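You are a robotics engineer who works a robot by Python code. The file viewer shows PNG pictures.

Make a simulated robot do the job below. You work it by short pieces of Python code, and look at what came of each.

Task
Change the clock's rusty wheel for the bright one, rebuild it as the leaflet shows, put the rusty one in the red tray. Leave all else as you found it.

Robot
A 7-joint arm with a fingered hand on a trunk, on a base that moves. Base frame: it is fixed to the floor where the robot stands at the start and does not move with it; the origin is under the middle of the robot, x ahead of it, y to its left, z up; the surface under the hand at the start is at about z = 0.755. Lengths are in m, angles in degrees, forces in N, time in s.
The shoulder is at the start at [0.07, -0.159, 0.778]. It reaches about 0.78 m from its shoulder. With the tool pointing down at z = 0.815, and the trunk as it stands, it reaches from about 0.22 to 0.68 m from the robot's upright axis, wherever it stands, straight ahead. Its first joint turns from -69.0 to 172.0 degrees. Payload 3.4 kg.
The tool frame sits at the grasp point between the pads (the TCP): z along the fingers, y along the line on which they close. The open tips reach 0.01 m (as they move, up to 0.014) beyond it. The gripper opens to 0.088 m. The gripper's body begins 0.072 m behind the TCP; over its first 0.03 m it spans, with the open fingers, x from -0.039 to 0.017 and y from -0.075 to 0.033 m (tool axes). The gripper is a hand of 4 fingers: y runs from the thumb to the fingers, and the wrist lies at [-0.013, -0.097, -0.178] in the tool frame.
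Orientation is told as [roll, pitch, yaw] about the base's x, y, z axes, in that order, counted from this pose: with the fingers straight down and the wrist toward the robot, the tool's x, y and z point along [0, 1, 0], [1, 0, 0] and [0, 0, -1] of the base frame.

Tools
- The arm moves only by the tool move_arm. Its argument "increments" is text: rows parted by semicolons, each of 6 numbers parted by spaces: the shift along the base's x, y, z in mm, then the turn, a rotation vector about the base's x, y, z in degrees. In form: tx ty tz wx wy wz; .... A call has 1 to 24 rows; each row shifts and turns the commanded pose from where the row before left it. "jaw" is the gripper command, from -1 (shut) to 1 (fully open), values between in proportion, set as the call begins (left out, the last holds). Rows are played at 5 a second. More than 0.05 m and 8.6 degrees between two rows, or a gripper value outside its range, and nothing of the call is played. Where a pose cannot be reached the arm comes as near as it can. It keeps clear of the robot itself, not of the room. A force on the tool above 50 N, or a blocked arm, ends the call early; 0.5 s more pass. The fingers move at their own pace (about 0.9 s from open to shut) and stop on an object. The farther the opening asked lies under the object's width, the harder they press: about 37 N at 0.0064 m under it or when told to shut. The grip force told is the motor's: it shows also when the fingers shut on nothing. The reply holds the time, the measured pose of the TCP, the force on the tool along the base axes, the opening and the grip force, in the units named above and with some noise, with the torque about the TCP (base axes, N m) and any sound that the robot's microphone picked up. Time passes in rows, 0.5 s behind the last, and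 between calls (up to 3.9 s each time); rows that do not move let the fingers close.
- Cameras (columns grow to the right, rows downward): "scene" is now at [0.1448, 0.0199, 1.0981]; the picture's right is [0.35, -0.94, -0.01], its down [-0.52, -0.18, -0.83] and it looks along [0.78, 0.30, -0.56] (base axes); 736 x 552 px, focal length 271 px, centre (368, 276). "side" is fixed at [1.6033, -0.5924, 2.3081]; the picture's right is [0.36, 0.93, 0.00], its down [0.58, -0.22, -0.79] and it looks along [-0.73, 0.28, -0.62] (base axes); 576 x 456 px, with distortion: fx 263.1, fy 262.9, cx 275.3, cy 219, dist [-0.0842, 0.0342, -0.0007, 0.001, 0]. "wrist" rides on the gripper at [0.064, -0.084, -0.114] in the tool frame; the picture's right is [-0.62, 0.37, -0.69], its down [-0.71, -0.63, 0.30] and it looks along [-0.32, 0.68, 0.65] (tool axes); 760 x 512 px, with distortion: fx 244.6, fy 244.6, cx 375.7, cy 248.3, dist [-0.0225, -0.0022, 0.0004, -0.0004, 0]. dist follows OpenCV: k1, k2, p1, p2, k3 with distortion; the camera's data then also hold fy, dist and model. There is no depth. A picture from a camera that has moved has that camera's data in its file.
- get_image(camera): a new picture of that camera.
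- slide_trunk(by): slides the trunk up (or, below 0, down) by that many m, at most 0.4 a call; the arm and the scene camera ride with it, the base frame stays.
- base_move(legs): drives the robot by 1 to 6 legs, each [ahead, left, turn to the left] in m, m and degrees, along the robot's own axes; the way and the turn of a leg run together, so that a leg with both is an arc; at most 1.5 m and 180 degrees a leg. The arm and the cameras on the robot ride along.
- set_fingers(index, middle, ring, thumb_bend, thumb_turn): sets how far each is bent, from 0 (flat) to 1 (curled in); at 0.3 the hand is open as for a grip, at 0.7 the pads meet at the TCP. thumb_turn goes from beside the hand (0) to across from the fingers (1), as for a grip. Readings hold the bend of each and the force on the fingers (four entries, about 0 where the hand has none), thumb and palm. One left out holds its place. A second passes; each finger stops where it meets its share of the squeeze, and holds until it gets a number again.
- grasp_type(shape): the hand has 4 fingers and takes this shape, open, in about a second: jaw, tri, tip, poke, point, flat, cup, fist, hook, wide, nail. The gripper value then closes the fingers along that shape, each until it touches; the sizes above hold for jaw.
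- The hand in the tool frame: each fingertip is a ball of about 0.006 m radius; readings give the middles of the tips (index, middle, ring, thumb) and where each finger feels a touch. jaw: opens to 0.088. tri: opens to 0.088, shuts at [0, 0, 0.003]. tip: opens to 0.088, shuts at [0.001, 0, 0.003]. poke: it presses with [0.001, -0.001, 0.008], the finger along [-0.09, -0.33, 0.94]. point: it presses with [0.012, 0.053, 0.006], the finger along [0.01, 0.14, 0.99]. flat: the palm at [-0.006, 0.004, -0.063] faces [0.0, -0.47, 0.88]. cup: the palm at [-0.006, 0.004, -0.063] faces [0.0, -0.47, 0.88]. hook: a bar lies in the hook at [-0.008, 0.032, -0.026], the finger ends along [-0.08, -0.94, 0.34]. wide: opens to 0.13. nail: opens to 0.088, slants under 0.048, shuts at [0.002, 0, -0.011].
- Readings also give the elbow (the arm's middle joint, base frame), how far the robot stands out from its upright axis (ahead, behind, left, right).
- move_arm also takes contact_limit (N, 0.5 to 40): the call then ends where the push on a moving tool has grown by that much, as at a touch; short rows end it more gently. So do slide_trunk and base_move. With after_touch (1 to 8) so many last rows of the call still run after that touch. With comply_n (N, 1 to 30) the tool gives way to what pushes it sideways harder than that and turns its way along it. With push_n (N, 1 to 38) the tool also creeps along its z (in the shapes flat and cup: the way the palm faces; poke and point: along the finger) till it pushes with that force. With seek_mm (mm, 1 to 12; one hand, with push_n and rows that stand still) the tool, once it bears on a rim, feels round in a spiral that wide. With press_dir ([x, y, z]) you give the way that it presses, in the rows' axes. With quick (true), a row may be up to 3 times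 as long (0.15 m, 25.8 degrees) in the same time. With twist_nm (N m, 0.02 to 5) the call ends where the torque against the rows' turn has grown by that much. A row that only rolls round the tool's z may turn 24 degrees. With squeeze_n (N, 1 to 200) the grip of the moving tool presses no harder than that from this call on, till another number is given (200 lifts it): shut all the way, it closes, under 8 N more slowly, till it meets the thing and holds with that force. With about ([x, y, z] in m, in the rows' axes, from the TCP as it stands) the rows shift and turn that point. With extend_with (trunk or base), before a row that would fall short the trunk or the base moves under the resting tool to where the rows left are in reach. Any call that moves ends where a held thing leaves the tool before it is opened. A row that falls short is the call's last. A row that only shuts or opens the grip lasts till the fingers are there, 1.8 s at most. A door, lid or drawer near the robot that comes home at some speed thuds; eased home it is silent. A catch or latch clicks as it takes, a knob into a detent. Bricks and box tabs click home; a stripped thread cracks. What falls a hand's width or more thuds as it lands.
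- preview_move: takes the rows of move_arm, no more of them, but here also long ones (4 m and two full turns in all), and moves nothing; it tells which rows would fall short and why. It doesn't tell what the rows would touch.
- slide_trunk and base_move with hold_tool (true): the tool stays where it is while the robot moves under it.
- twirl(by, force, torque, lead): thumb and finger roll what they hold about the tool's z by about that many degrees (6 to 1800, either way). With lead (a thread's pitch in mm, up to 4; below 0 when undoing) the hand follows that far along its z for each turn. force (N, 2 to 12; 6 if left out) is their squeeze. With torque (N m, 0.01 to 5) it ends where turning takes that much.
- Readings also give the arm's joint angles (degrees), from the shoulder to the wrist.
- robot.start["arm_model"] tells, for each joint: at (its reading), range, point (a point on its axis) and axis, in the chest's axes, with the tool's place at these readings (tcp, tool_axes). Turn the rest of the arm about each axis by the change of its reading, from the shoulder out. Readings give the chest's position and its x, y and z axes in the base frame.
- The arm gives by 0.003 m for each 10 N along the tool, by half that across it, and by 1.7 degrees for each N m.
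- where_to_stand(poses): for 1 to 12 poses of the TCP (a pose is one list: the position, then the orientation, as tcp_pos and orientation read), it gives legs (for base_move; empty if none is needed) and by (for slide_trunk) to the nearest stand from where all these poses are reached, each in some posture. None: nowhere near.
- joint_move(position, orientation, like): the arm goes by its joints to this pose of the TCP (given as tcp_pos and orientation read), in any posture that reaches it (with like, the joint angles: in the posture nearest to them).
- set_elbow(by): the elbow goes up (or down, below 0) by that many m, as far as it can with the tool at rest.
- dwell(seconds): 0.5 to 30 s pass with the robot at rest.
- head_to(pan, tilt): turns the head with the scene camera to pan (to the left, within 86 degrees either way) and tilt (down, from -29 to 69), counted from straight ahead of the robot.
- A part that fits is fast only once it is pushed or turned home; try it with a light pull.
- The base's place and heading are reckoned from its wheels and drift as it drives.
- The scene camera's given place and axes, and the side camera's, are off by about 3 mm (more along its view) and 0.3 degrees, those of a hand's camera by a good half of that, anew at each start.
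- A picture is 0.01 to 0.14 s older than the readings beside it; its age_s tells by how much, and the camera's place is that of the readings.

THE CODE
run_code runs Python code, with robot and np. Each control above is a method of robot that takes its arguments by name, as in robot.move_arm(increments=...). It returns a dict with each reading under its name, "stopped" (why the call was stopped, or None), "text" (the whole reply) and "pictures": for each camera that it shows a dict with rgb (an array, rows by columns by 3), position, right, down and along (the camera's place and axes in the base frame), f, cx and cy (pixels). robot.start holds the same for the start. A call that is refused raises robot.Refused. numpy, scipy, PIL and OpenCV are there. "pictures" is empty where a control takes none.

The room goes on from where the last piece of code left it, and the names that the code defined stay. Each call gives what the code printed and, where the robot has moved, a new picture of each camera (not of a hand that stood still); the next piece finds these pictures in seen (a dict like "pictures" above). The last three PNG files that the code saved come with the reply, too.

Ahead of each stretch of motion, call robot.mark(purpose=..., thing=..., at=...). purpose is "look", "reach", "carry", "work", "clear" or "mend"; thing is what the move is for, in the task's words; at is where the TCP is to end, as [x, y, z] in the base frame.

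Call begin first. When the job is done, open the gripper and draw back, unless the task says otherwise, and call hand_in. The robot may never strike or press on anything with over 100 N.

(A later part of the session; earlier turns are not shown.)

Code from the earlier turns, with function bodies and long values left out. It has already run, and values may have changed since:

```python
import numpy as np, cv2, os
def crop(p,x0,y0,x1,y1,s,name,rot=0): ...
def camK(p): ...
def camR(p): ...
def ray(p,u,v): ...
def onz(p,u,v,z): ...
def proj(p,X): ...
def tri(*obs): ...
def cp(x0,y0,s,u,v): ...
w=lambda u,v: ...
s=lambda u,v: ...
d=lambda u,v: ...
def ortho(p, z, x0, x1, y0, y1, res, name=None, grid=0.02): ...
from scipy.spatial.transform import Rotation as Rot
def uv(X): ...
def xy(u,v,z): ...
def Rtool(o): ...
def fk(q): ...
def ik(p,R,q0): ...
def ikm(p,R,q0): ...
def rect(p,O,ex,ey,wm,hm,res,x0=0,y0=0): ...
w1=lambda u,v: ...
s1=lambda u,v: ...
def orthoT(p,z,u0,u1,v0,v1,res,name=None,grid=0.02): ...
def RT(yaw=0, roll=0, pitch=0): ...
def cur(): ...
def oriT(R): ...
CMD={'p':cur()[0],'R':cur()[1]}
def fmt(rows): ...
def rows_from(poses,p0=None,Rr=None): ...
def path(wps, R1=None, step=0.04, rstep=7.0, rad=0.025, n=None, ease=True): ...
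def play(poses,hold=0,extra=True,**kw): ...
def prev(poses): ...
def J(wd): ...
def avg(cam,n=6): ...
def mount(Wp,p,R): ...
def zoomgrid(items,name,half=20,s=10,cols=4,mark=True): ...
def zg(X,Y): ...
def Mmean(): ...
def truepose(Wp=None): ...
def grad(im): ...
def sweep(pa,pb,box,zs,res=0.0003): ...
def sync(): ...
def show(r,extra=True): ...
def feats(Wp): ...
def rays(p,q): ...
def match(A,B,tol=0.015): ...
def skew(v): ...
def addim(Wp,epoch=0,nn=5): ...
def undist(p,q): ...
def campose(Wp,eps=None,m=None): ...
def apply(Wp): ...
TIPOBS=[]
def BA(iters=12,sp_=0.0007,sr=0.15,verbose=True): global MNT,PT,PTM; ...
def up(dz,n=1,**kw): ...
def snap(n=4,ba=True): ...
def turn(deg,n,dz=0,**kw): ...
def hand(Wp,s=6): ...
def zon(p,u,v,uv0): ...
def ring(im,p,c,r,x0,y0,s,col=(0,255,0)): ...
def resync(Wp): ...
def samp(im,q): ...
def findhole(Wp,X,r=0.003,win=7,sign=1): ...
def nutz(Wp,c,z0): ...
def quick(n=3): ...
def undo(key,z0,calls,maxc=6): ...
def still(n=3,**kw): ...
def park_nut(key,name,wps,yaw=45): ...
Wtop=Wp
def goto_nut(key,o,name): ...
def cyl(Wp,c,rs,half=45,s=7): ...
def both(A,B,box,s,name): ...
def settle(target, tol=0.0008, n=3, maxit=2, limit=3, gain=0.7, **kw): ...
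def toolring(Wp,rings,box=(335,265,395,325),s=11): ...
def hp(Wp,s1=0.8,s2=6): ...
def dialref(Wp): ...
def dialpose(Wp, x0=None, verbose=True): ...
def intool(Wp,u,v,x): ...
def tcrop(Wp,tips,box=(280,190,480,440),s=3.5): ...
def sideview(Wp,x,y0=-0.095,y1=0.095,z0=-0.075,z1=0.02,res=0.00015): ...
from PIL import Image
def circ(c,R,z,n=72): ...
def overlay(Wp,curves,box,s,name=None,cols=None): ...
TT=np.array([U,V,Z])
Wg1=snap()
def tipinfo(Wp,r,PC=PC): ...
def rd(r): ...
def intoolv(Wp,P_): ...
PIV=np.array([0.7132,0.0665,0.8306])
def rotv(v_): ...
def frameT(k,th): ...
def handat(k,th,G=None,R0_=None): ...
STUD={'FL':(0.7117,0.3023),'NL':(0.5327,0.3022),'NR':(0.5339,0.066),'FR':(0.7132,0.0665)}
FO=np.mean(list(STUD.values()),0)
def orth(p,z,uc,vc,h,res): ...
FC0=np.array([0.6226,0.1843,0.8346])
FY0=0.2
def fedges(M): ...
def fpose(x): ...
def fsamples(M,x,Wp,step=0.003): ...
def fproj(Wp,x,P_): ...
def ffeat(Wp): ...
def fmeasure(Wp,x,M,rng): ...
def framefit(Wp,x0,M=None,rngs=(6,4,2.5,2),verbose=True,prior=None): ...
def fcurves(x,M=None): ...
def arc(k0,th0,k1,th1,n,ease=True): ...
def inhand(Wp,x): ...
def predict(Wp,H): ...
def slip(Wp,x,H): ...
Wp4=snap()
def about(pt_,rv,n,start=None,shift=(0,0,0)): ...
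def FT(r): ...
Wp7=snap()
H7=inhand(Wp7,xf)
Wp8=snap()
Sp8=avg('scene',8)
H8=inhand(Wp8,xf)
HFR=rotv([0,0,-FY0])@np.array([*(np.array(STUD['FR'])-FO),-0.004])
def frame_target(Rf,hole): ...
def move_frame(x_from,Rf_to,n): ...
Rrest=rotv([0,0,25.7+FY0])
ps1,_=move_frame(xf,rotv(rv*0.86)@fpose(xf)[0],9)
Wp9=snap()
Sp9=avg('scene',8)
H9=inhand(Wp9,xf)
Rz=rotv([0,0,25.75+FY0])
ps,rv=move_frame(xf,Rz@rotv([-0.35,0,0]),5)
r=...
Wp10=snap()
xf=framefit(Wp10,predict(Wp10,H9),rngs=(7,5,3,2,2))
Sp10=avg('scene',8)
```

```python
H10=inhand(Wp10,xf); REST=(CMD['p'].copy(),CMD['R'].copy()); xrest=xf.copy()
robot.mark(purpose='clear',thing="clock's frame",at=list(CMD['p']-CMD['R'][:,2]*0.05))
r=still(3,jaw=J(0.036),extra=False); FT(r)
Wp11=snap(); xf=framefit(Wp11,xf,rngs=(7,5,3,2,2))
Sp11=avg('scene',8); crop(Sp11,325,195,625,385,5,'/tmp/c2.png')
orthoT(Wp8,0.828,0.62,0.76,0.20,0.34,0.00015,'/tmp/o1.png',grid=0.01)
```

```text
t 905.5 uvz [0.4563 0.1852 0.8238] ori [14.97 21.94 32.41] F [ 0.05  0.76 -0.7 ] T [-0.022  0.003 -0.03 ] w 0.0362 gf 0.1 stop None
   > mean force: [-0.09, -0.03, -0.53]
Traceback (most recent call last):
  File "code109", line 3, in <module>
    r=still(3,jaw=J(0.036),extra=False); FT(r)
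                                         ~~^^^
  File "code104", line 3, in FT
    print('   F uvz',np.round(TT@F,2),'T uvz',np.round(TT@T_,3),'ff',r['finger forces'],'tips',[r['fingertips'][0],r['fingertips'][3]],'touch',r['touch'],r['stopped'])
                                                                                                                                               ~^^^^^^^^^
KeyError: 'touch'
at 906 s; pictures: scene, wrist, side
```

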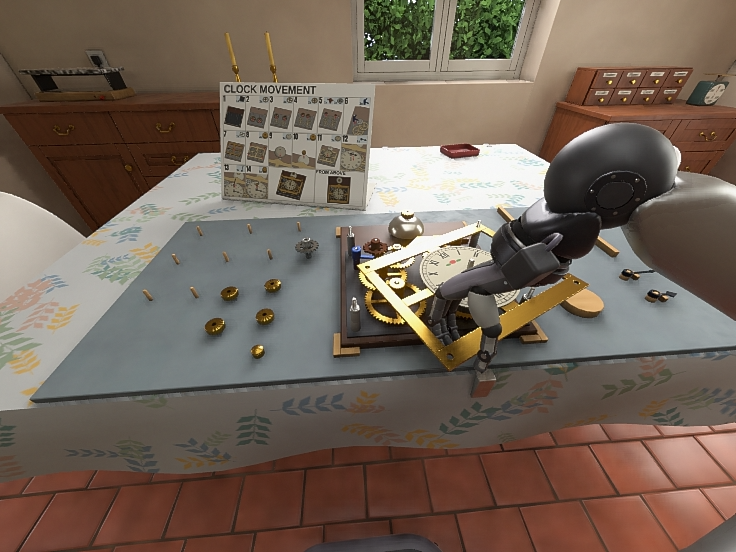

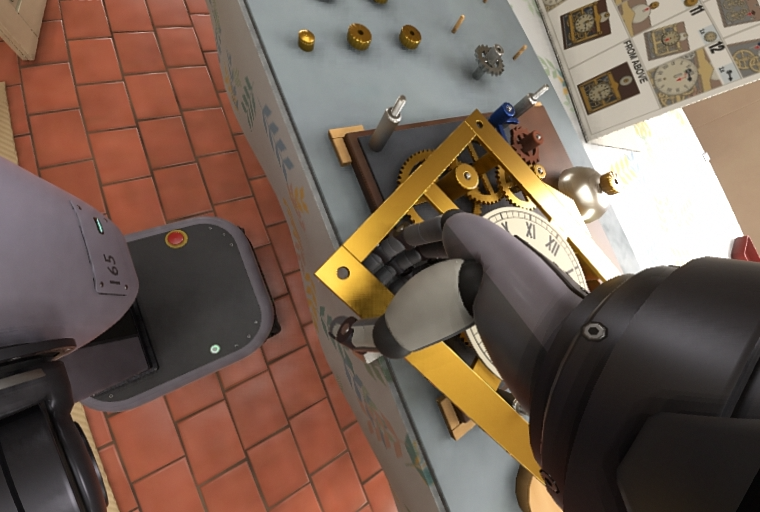

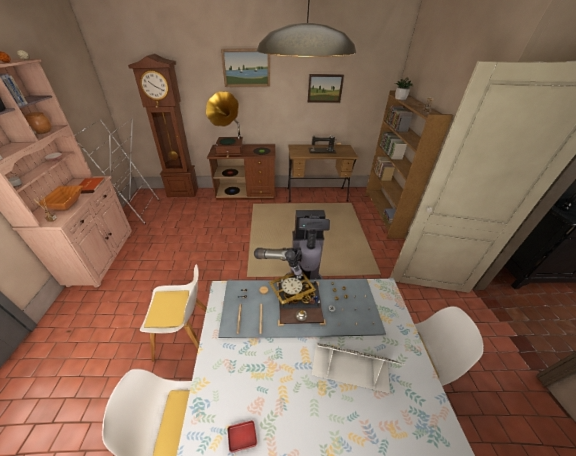

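```python
def FT(r):
    F=np.array(r.get('mean force',r['wrist_force'])); T_=np.array(r['wrist_torque'])
    print('   F uvz',np.round(TT@F,2),'T uvz',np.round(TT@T_,3),'w',r['grip_width'],'ff',r['finger forces'],'tips',[r['fingertips'][0],r['fingertips'][3]],'touch',r.get('touch'),r['stopped'])
Wp11=snap(); xrest2=framefit(Wp11,xrest,rngs=(7,5,3,2,2)); Hopen=inhand(Wp11,xrest2)
back=uv(CMD['p']-CMD['R'][:,2]*0.04); print(back)
r=play(path([tuple(back)],CMD['R'],n=4),extra=False,contact_limit=3); FT(r)
r=robot.slide_trunk(by=0.12); show(r); print(r['text'][:300])
print(np.round(uv(CMD['p']),4))
```

```text
snap 111 tcp [0.4556 0.1855 0.8242] ori [15.03 21.87 32.5 ] -cmd [1.3 0.2 0.4] eps [-0.7  0.2  0.4] mnt [ 1.5 -0.9 -1.8]
frame mm [-43.2  -49.27  -0.75] rot [-0.34  0.29 25.49] n 180 / 232 holes {'FL': [-102.9, -22.5, -1.8], 'NL': [-85.5, -99.5, -0.7], 'NR': [16.1, -76.0, 0.3], 'FR': [-1.6, 1.1, -0.8]}
[0.4722 0.1842 0.8596]
t 907.7 uvz [0.4738 0.1842 0.8581] ori [15.05 21.93 32.4 ] F [0.33 0.55 0.8 ] T [0.038 0.014 0.   ] w 0.0362 gf 0.1 stop None
   F uvz [0.33 0.55 0.8 ] T uvz [0.038 0.014 0.   ] w 0.0362 ff [0.0, 0.0, 0.1, 0.0, 0.0, 0.0] tips [[0.0051, 0.0241, 0.0031], [-0.0001, -0.0246, 0.0021]] touch None None
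t 909.7 uvz [0.4738 0.1843 0.9783] ori [15.06 21.78 32.46] F [-0.07  0.19 -0.5 ] T [-0.048  0.015  0.02 ] w 0.0362 gf 0.1 stop None
   cmd [0.4722 0.1842 0.8596] tips [[0.0051, 0.0241, 0.0031], [-0.0093, 0.0226, 0.0031], [-0.0233, 0.0239, -0.0002], [-0.0001, -0.0246, 0.0021]] ff [0.0, 0.0, 0.0, 0.0, 0.0, 0.1] q [142.9, 60.9, 82.5, 110.1, -46.1, -96.6, 33.9]
clock: 909.7
tcp_pos: [0.507, 0.0139, 0.9777]
orientation: [15.2, 21.8, 12.6]
wrist_force: [0.0, 0.2, -0.5]
wrist_torque: [-0.04, 0.03, 0.02]
grip_width: 0.0362
grip_force: 0.1
shape: jaw
bend: [0.54, 0.54, 0.54, 0.54, 1.0]
finger forces: [0.0, 0.0, 0.0, 0.0, 0.0, 0.1]
fingertips: [[0.0051, 0.0241, 
[0.4722 0.1842 0.8596]
at 910 s; pictures: scene, wrist, side
```

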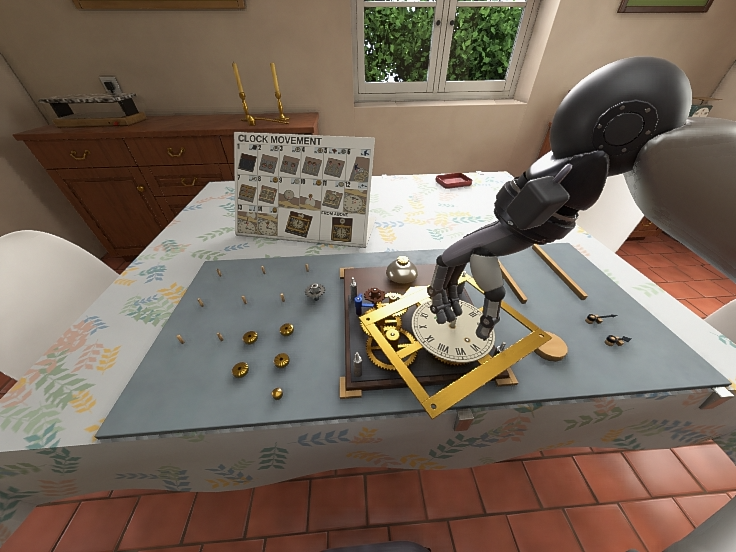

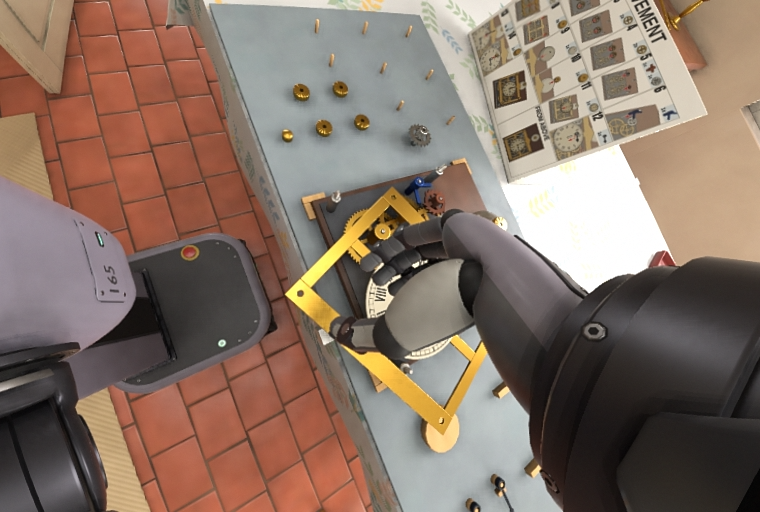

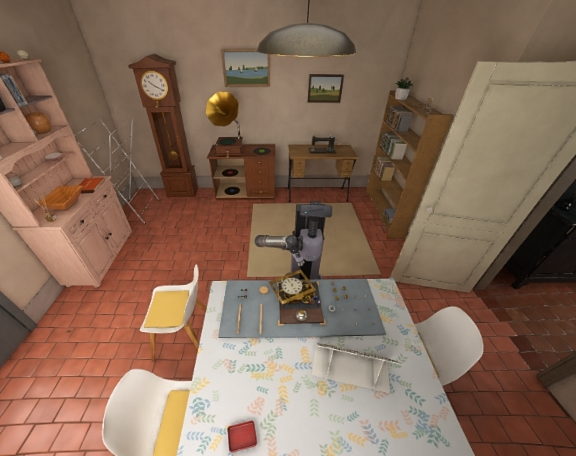

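```python
CMD['p']=CMD['p']+np.array([0,0,0.12])
RW=np.array([0.692,0.258]); RY=RT(30)
prev([(xy(*RW,0.86),RY),(xy(*RW,0.825),RY),(xy(*RW,0.895),RY),(xy(0.7356,0.4643,0.85),RY),(xy(0.7356,0.4643,0.805),RY),(xy(0.736,0.389,0.805),RY)])
robot.mark(purpose='reach',thing='rusty wheel',at=list(xy(*RW,0.825)))
r=robot.grasp_type(shape='tip')
r=play(path([(0.66,0.247,0.915),(RW[0],RW[1],0.875),(RW[0],RW[1],0.850)],RY,rad=0.02),jaw=J(0.028),hold=1,squeeze_n=8)
Wr1=snap()
ims=[orth(Wp_,0.8275,RW[0],RW[1],0.014,0.00007) for Wp_ in (Wr1,Wg1,Wp9,Wtop)]
Image.fromarray(np.hstack(ims)).save('/tmp/c1.png')
crop(Wr1,270,210,430,370,6,'/tmp/c2.png')
```

```text
every row is in reach
fingertips at the last pose, as now bent (base frame): [[0.848, 0.126, 0.801], [0.849, 0.112, 0.801], [0.853, 0.098, 0.804], [0.8, 0.112, 0.802]]
t 913.4 uvz [0.6922 0.259  0.8471] ori [ 0.   -0.13 29.89] F [0.41 0.04 0.3 ] T [ 0.023 -0.034  0.   ] w 0.0294 gf 0.0 stop None
   cmd [0.692 0.258 0.85 ] tips [[-0.0003, 0.0198, 0.0032], [-0.0085, -0.0028, -0.0401], [-0.0216, -0.0055, -0.0455], [0.0001, -0.0206, 0.0023]] ff [0.1, 0.0, 0.0, 0.1, 0.0, 0.0] q [123.7, 42.4, 69.8, 99.5, -82.3, -56.2, 28.6]
snap 112 tcp [0.6928 0.2591 0.8465] ori [ 0.05 -0.02 29.9 ] -cmd [ 0.8  1.1 -3.5] eps [ 0.5  0.1 -0.6] mnt [ 1.5 -0.9 -1.8]
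at 913 s; pictures: scene, wrist, side, c1.png, c2.png
```

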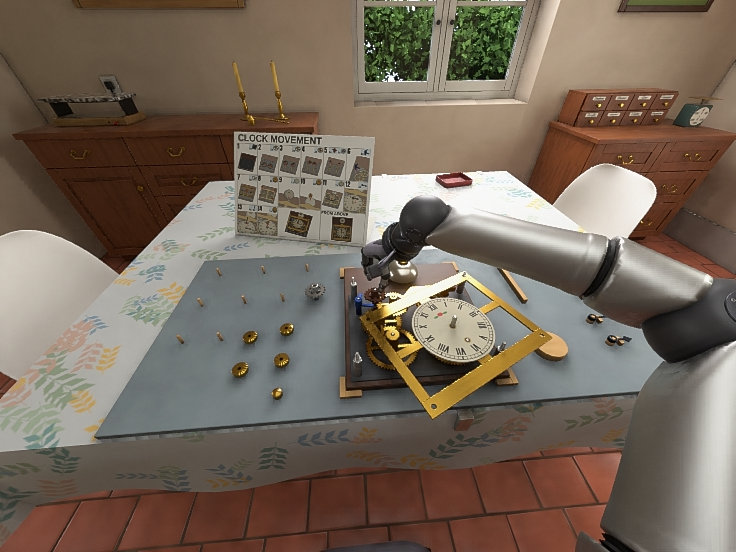

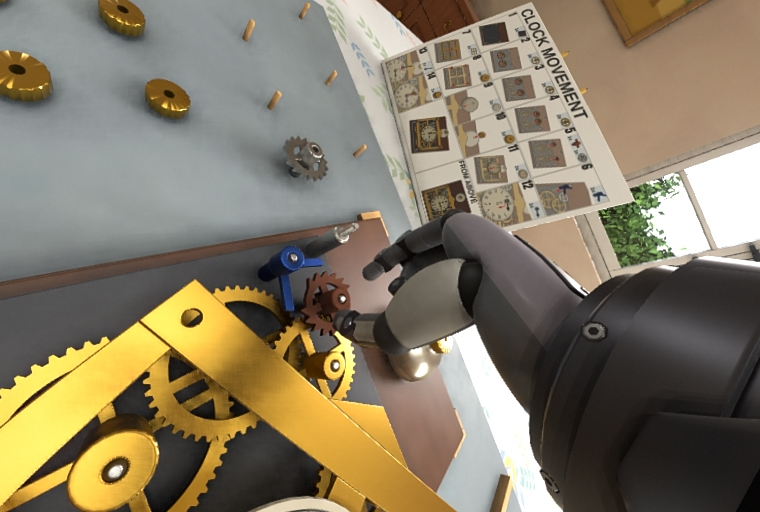

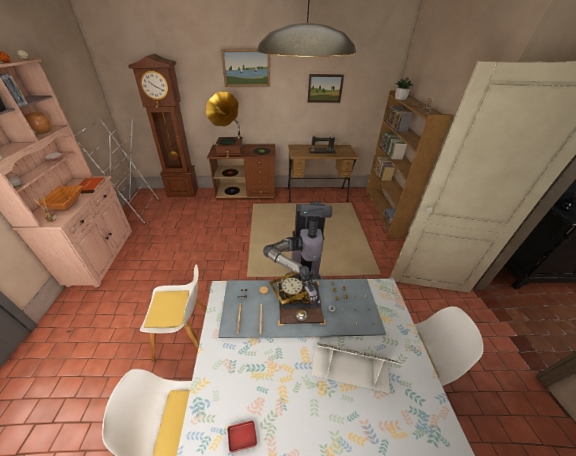

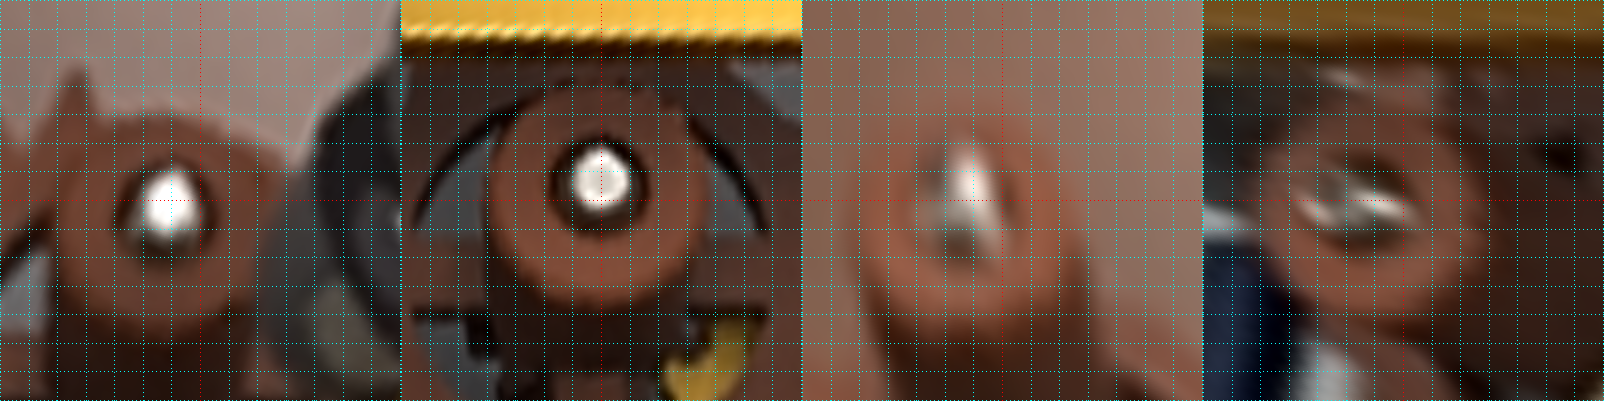

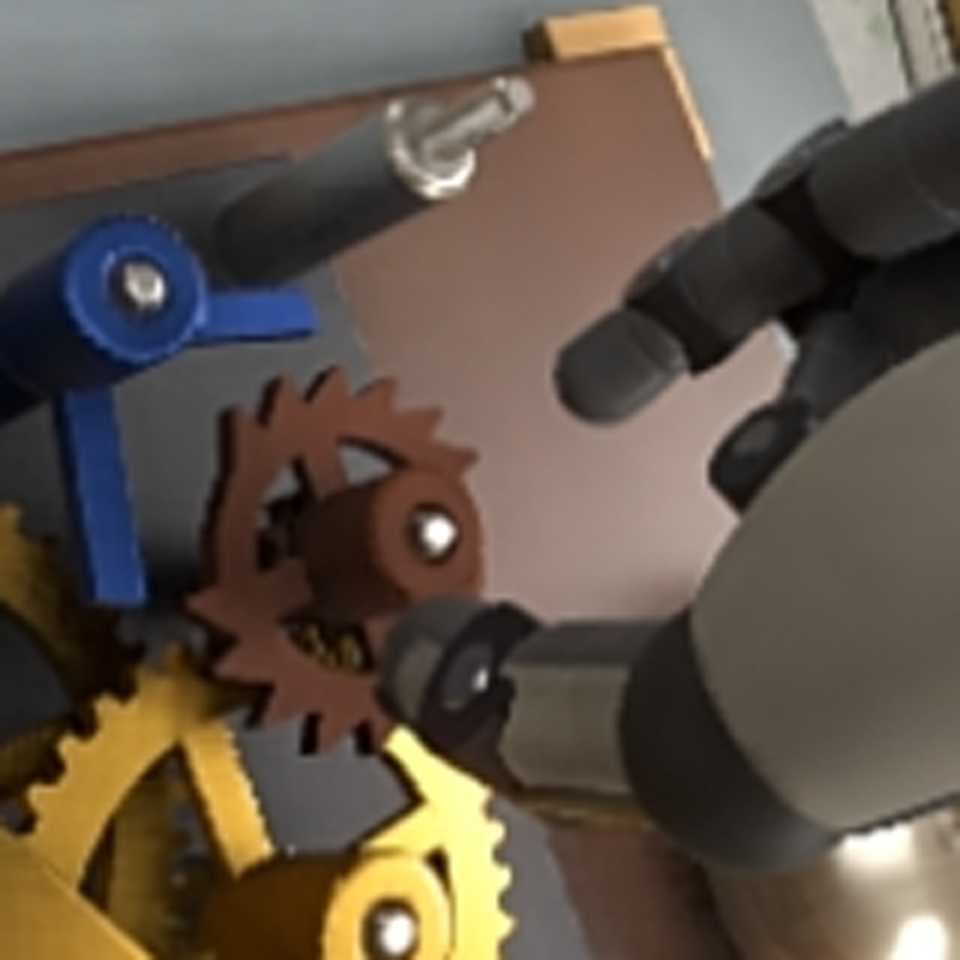

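```python
vs_=[Wr1,Wp4,Wp7,Wp9,Wp11]
rows_=[]
for (z_,uc,vc) in [(0.8275,0.691,0.2604),(0.8455,0.7105,0.3043),(0.8455,0.5315,0.3042),(0.808,0.736,0.389),(0.7873,0.7356,0.4643)]:
    rows_.append(np.hstack([orth(Wp_,z_,uc,vc,0.010,0.00008) for Wp_ in vs_]))
Image.fromarray(np.vstack(rows_)).save('/tmp/c1.png')
for Wp_ in vs_: print(np.round(uv(np.array(Wp_['position'])),3))
```

```text
[0.587 0.274 0.962]
[0.511 0.344 0.991]
[0.521 0.298 1.026]
[0.418 0.198 0.985]
[0.412 0.198 0.975]
at 913 s; pictures: c1.png
```

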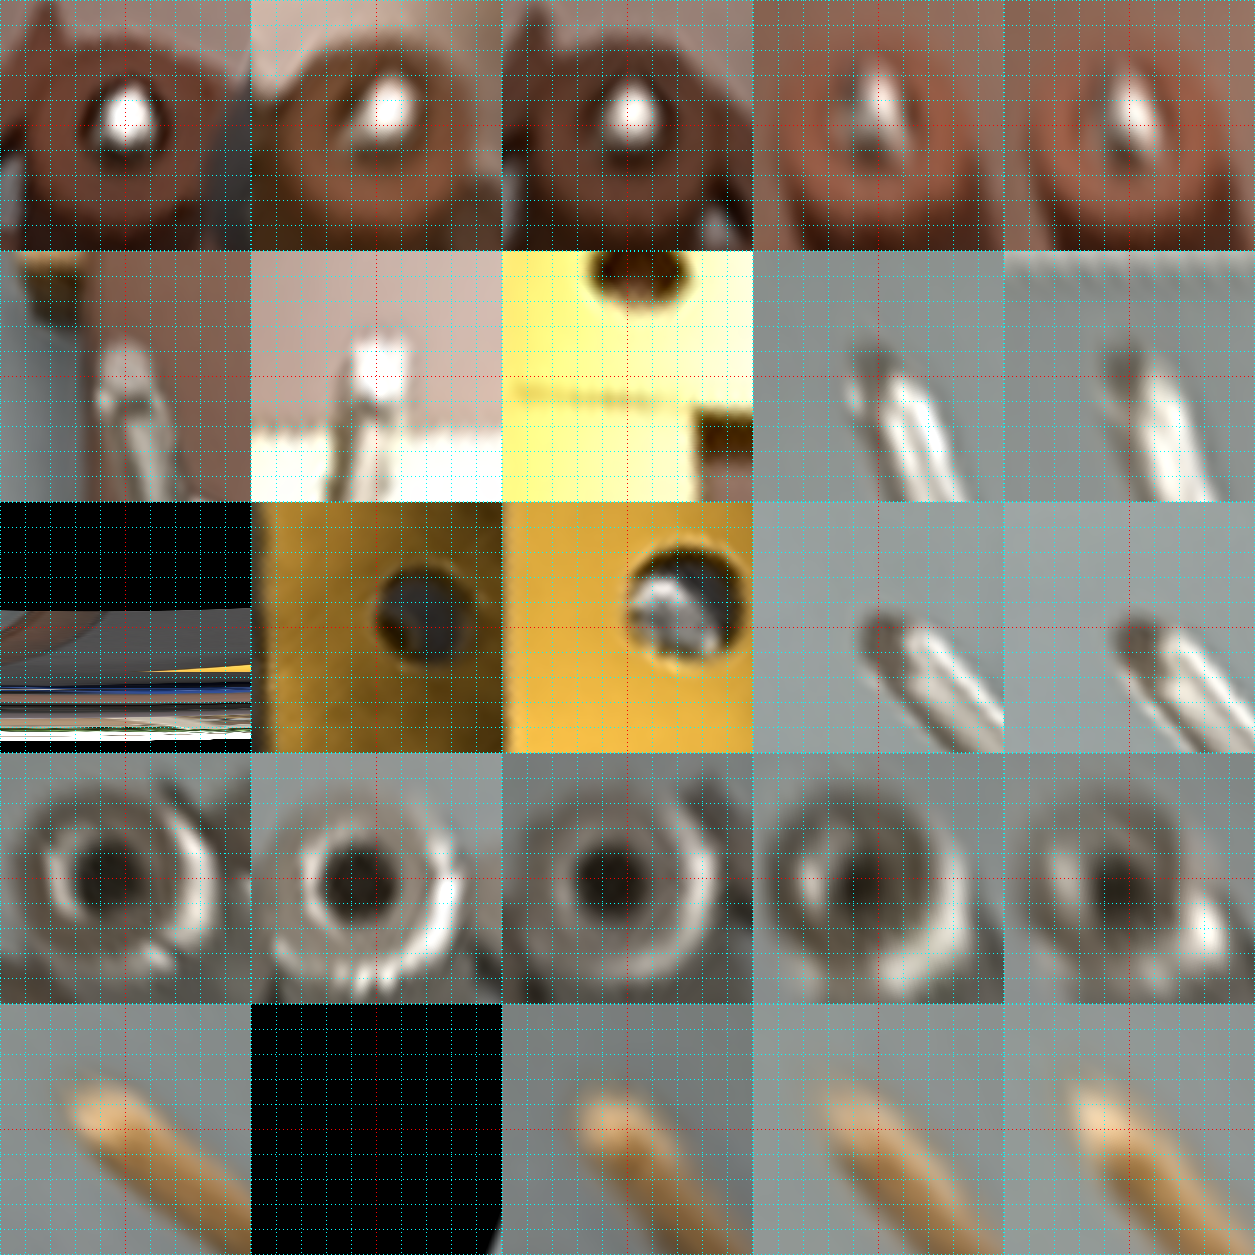

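```python
RW=np.array([0.6908,0.2603]); BW=np.array([0.7356,0.3903]); PIN1=np.array([0.7366,0.4658])
def goto(tgt,Wp,R_=None,n=4,hold=1,**kw):
    """move so the true TCP (as last seen in Wp) ends at table point tgt"""
    err=uv(Wp['tcp'])-uv(Wp['cmd'][0] if isinstance(Wp['cmd'],tuple) else CMD['p'])
    return play(path([tuple(np.array(tgt)-err)],CMD['R'] if R_ is None else R_,n=n),hold=hold,extra=False,**kw)
print(type(Wr1['cmd']))
r=goto((RW[0],RW[1],0.8255),Wr1,n=5,contact_limit=3,squeeze_n=6); FT(r)
Wr2=snap()
print('hub in tool',np.round(intoolv(Wr2,(RW[0],RW[1],0.822))*1000,2))
crop(Wr2,290,220,430,360,7,'/tmp/c2.png')
```

```text
<class 'tuple'>
t 914.8 uvz [0.6912 0.2604 0.8285] ori [ 0.   -0.23 29.9 ] F [ 0.26 -0.12  0.2 ] T [0.009 0.003 0.   ] w 0.0294 gf 0.1 stop None
   F uvz [ 0.26 -0.12  0.2 ] T uvz [0.009 0.003 0.   ] w 0.0294 ff [0.1, 0.0, 0.0, 0.0, 0.0, 0.0] tips [[-0.0003, 0.0198, 0.0032], [0.0001, -0.0206, 0.0023]] touch None None
snap 113 tcp [0.6915 0.2598 0.8275] ori [-0.03 -0.22 29.89] -cmd [ 1.5  0.6 -1.5] eps [ 0.3 -0.6 -1. ] mnt [ 1.5 -0.9 -1.8]
hub in tool [ 0.8  -0.41  5.51]
at 915 s; pictures: scene, wrist, side, c2.png
```

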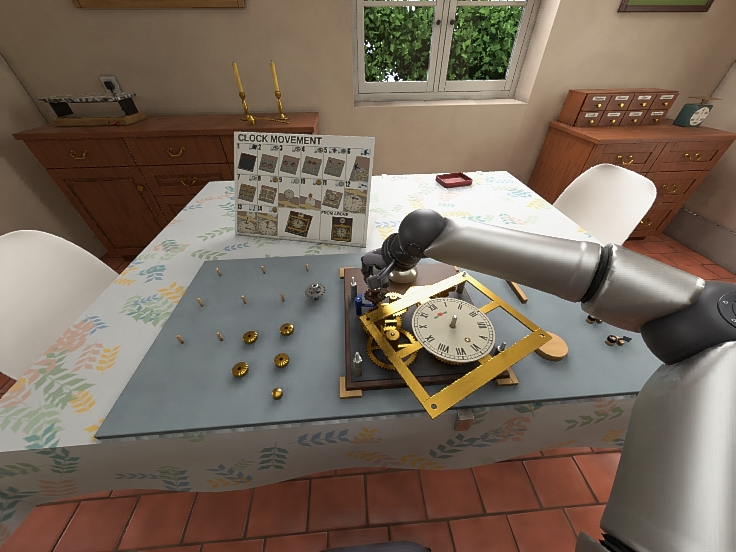

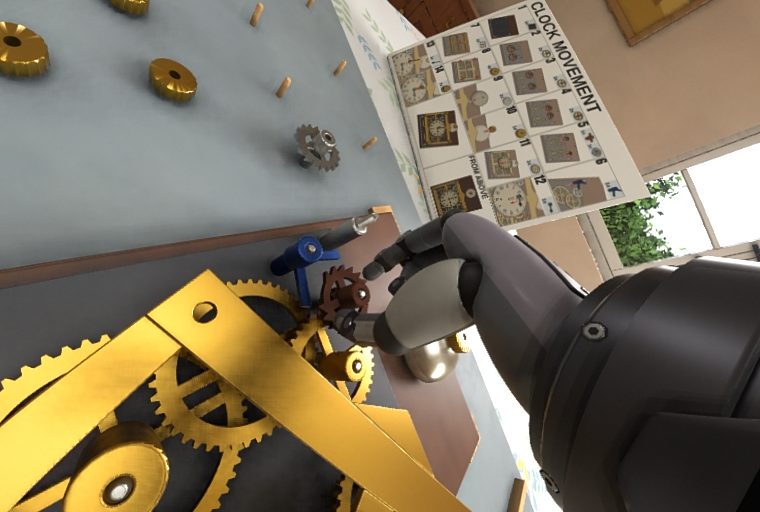

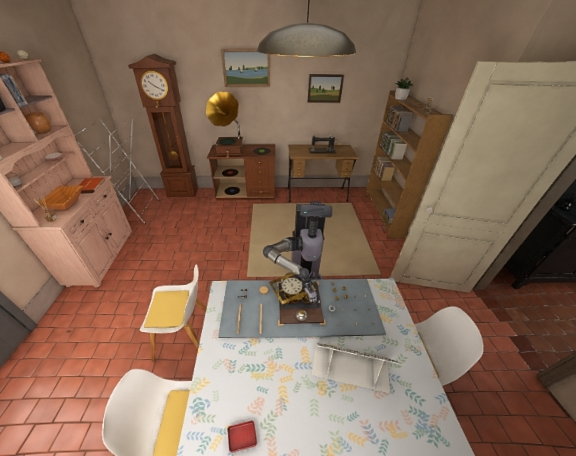

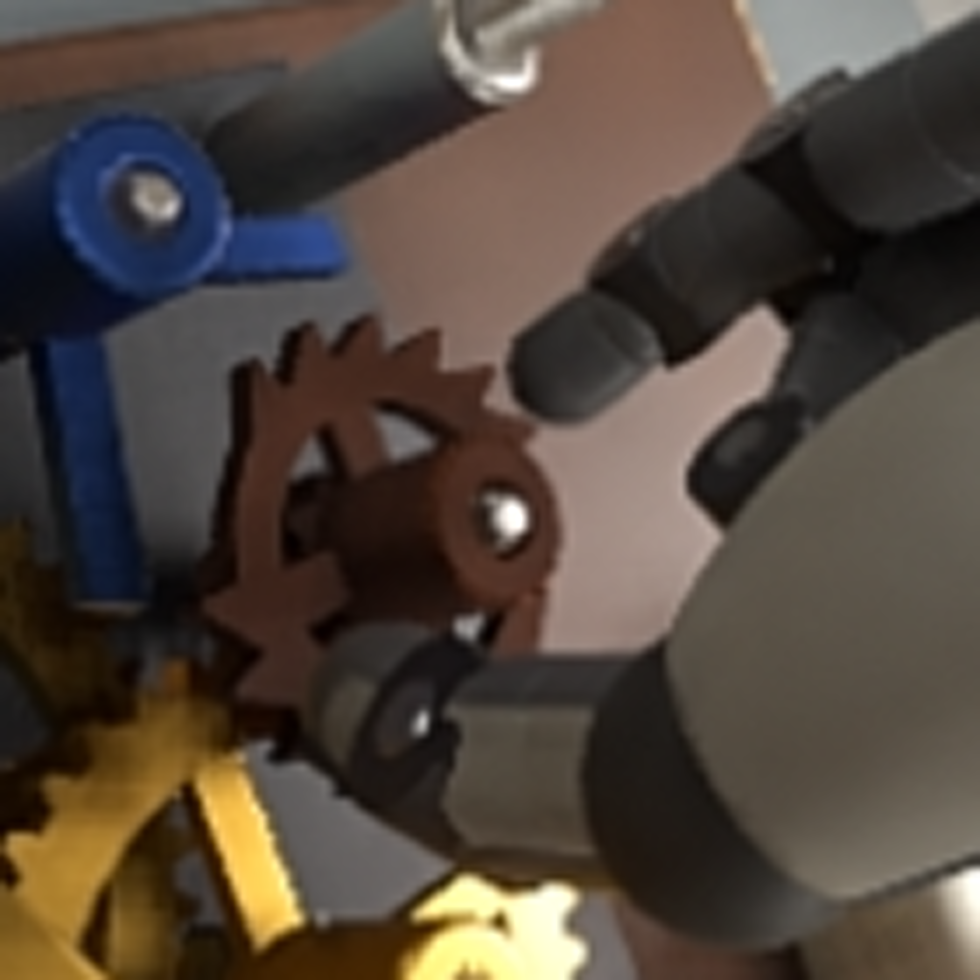

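```python
r=goto((RW[0],RW[1],0.8252),Wr2,n=2,hold=0,contact_limit=3)
r=still(3,jaw=-1.0,squeeze_n=6,extra=False); FT(r)
Wr3=snap(); print('hub in tool',np.round(intoolv(Wr3,(RW[0],RW[1],0.822))*1000,2))
robot.mark(purpose='carry',thing='rusty wheel',at=list(xy(*PIN1,0.806)))
c_=uv(CMD['p'])
r=play(path([(c_[0],c_[1],c_[2]+0.012)],RY,n=4),hold=2,extra=False,contact_limit=4); FT(r)
Wr4=snap()
a_=overlay(Wr3,[],(290,230,420,360),6); b_=overlay(Wr4,[],(290,230,420,360),6)
Image.fromarray(np.hstack([a_,b_])).save('/tmp/c1.png')
```

```text
t 915.5 uvz [0.6904 0.2605 0.8255] ori [-0.04 -0.34 29.87] F [ 0.37 -0.72 -0.3 ] T [-0.013  0.006  0.   ] w 0.0294 gf 0.0 stop None
t 917.4 uvz [0.6904 0.2606 0.8254] ori [-0.06 -0.34 29.89] F [-0.13  0.06  0.1 ] T [-0.019 -0.007  0.01 ] w 0.012 gf 3.1 stop None
   > mean force: [0.14, 0.21, 0.06]
   > touch: [[-0.001, 0.0079, 0.0024], -, -, [-0.0008, -0.008, 0.0024]]
   F uvz [0.06 0.25 0.06] T uvz [-0.019 -0.007  0.01 ] w 0.012 ff [3.3, 0.0, 0.0, 0.0, 3.3, 0.0] tips [[0.0003, 0.011, 0.0026], [-0.0002, -0.013, 0.0018]] touch [[-0.001, 0.0079, 0.0024], None, None, [-0.0008, -0.008, 0.0024]] None
snap 114 tcp [0.6898 0.2602 0.8251] ori [-0.03 -0.19 29.88] -cmd [ 0.5  0.5 -1.5] eps [-0.6 -0.4 -0.3] mnt [ 1.5 -0.9 -1.8]
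hub in tool [-0.38  0.9   3.14]
t 919.3 uvz [0.6903 0.2608 0.8364] ori [ 0.02 -0.22 29.89] F [-1.51 -0.23 -1.2 ] T [0.009 0.003 0.   ] w 0.0109 gf 6.1 stop None
   > mean force: [0.06, 0.81, -0.59]
   > touch: [[-0.0012, 0.0066, 0.0032], -, -, [-0.0009, -0.0087, 0.0036]]
   F uvz [-0.22  0.78 -0.59] T uvz [0.009 0.003 0.   ] w 0.0109 ff [4.9, 0.0, 0.0, 0.0, 5.0, 0.0] tips [[0.0003, 0.011, 0.0026], [0.0012, -0.0129, 0.0028]] touch [[-0.0012, 0.0066, 0.0032], None, None, [-0.0009, -0.0087, 0.0036]] None
snap 115 tcp [0.6897 0.2602 0.8373] ori [-0.02 -0.18 29.88] -cmd [ 0.4  0.5 -1.4] eps [-0.6 -0.6  0.9] mnt [ 1.5 -0.9 -1.8]
at 919 s; pictures: scene, wrist, side, c1.png
```

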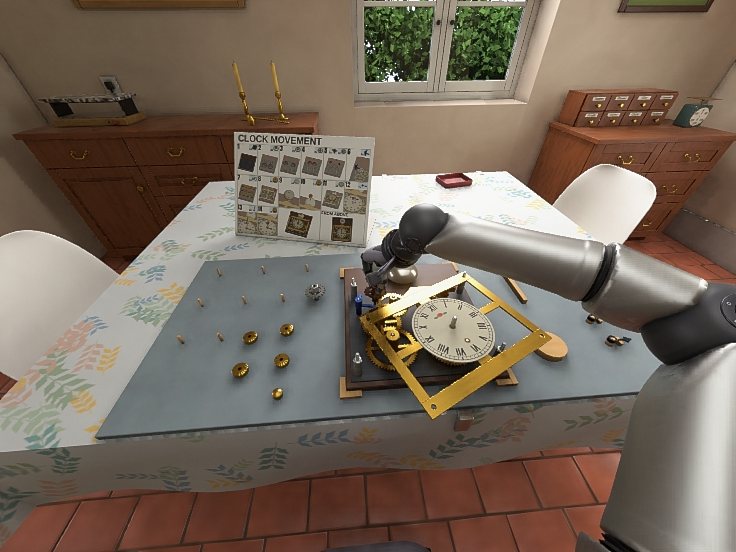

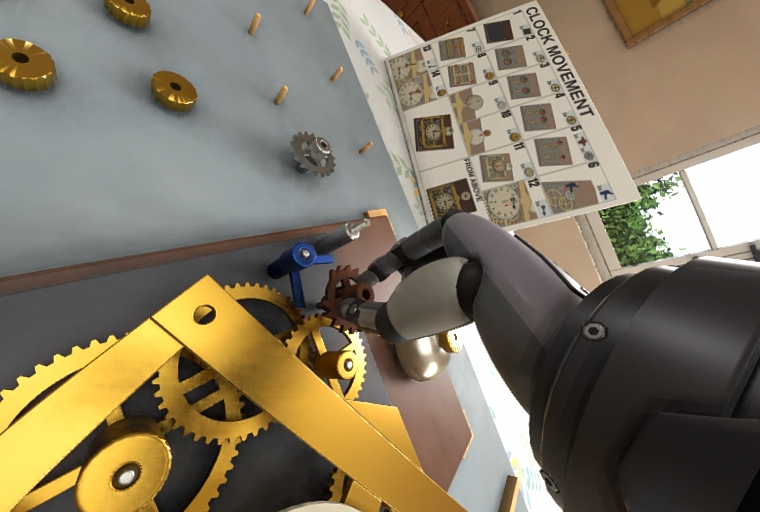

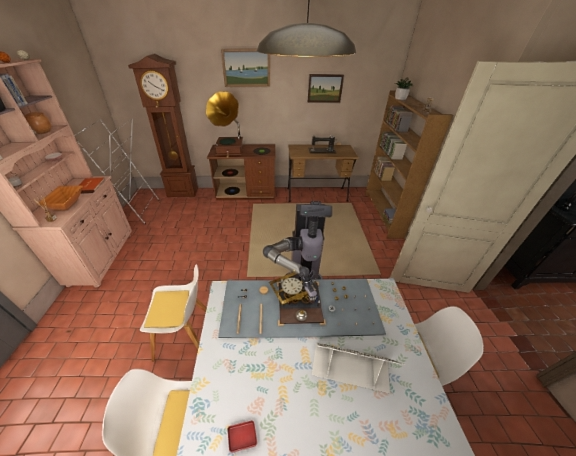

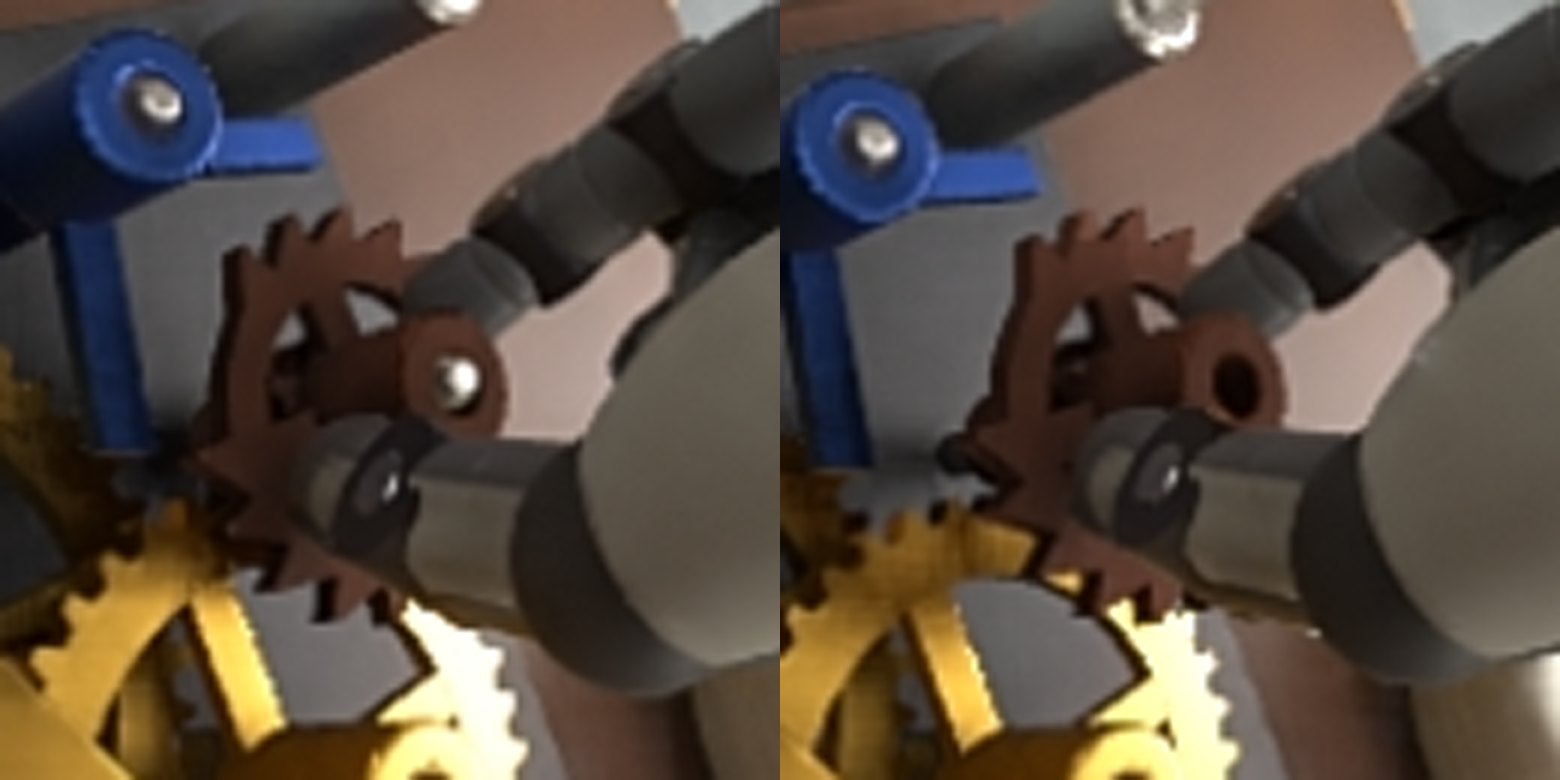

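```python
c_=uv(CMD['p'])
r=play(path([(c_[0],c_[1]+0.0003,0.884)],RY,n=8),extra=False,contact_limit=4); FT(r)
Wr5=snap(); Sr5=avg('scene',8)
crop(Wr5,290,230,420,360,7,'/tmp/c1.png'); crop(Sr5,340,250,420,330,10,'/tmp/c2.png')
Image.fromarray(np.hstack([orth(Wr5,z_,RW[0],RW[1],0.014,0.00007) for z_ in (0.829,0.7865)])).save('/tmp/c3.png')
```

```text
t 921.8 uvz [0.6897 0.2589 0.8762] ori [-0.02 -0.12 29.82] F [0.5  0.08 0.3 ] T [-0.028 -0.01   0.01 ] w 0.0 gf 2.4 stop stopped in row 8: the held thing left the tool; the commanded pose is now the measured one
   > stopped in row 8: the held thing left the tool; the commanded pose is now the measured one
   F uvz [0.5  0.08 0.3 ] T uvz [-0.028 -0.01   0.01 ] w 0.0 ff [0.0, 0.0, 0.0, 0.0, 0.0, 0.1] tips [[0.0004, 0.006, 0.0041], [0.0003, -0.0069, 0.0026]] touch None stopped in row 8: the held thing left the tool; the commanded pose is now the measured one
snap 116 tcp [0.6896 0.2606 0.8764] ori [-0.03 -0.17 29.88] -cmd [-0.2  1.8  0.2] eps [-0.2  1.8  0.2] mnt [ 1.5 -0.9 -1.8]
at 922 s; pictures: scene, wrist, side, c1.png, c2.png, c3.png
```

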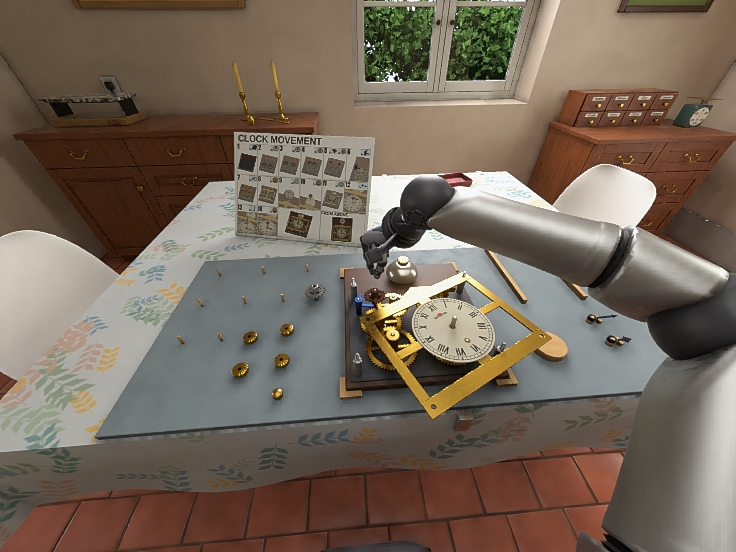

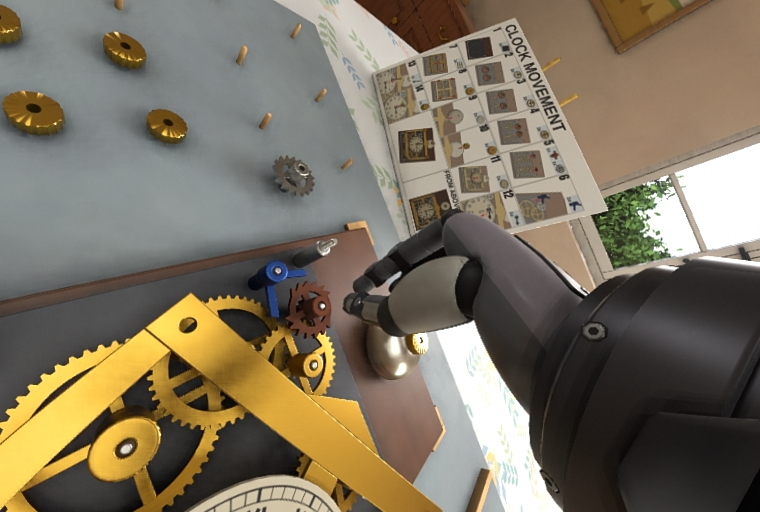

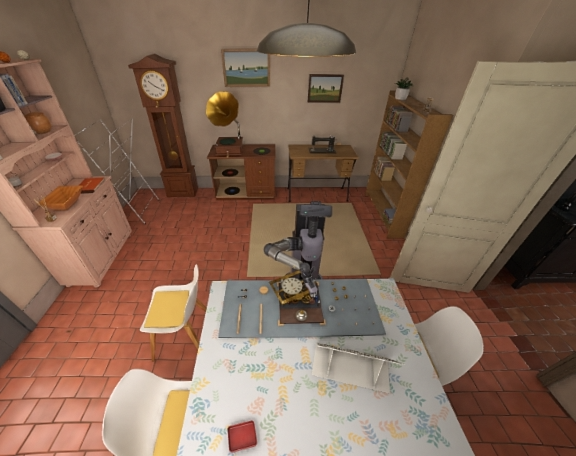

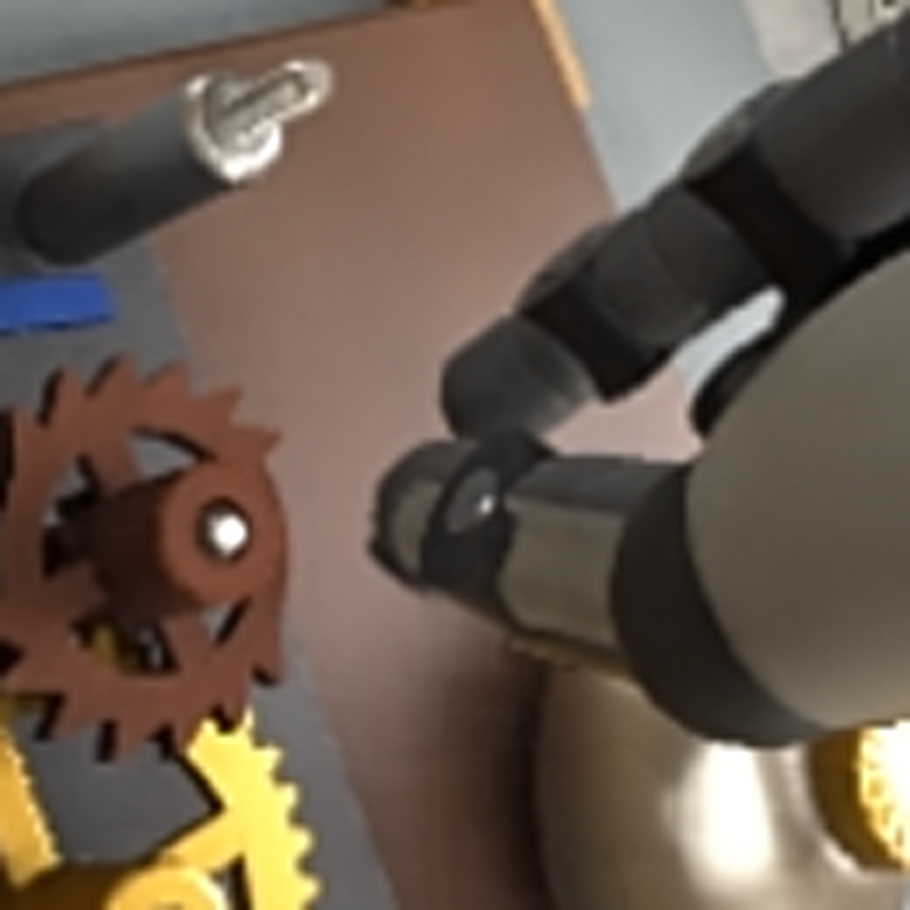

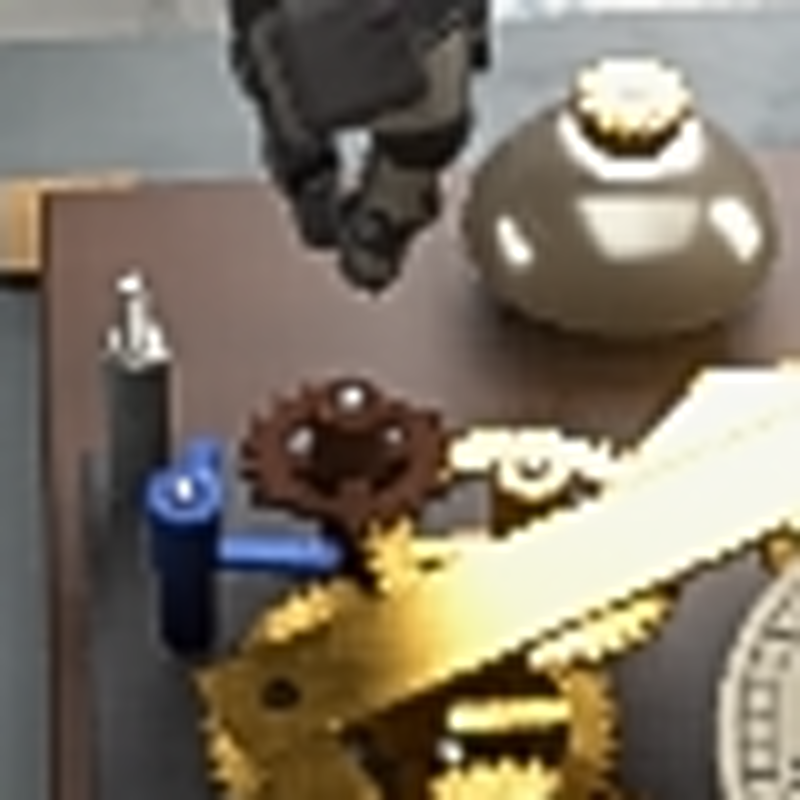

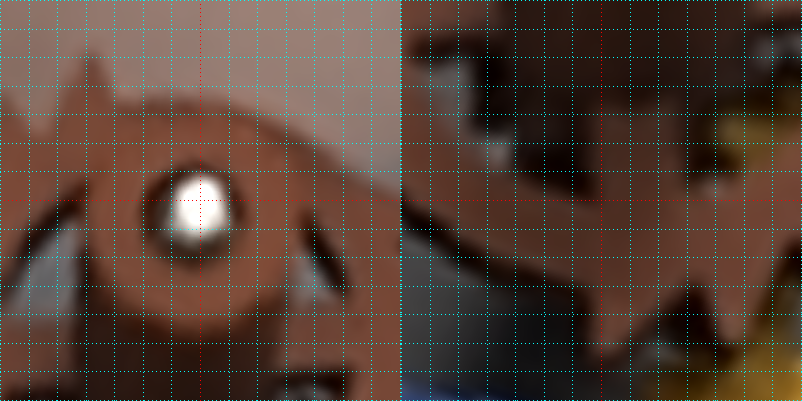

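```python
def ballc(Wp,t_,R):
    c=Wp['tcp']+Wp['Rt']@np.array(t_); d=c-np.array(Wp['position']); d/=np.linalg.norm(d)
    a=np.cross(d,[0,0,1]); a/=np.linalg.norm(a); b=np.cross(d,a)
    return np.array([c+R*(np.cos(t)*a+np.sin(t)*b) for t in np.linspace(0,2*np.pi,50)])
def hubc(c,z): return [circ(c,0.0077,z),circ(c,0.0035,z)]
box=(325,260,390,335)
a_=overlay(Wr2,[ballc(Wr2,[-0.0003,0.0198,0.0032],0.006),ballc(Wr2,[0.0001,-0.0206,0.0023],0.006)]+hubc(RW,0.8275),box,8)
b_=overlay(Wr3,[ballc(Wr3,[0.0003,0.011,0.0026],0.006),ballc(Wr3,[-0.0002,-0.013,0.0018],0.006)]+hubc(RW,0.8275),box,8)
c_=overlay(Wr4,[ballc(Wr4,[0.0003,0.011,0.0026],0.006),ballc(Wr4,[0.0012,-0.0129,0.0028],0.006)]+hubc(RW,0.8397),box,8)
d_=overlay(Wr5,[ballc(Wr5,[0.0004,0.006,0.0041],0.006),ballc(Wr5,[0.0003,-0.0069,0.0026],0.006)],box,8)
Image.fromarray(np.vstack([np.hstack([a_,b_]),np.hstack([c_,d_])])).save('/tmp/c1.png')
for ax in range(3):
    e=np.zeros(3); e[ax]=0.001
    print('px per mm along tool axis',ax,np.round(proj(Wr3,Wr3['tcp']+Wr3['Rt']@e)-proj(Wr3,Wr3['tcp']),2))
print(TIPOBS)
```

```text
px per mm along tool axis 0 [[-1.01 -1.03]]
px per mm along tool axis 1 [[ 0.63 -1.19]]
px per mm along tool axis 2 [[-1.03  0.29]]
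[([0.0062, 0.0283, 0.0035], (368.6875, 257.0625), 0.7), ([-0.007, 0.0285, 0.003], (381.0625, 269.9375), 0.7)]
at 922 s; pictures: c1.png
```

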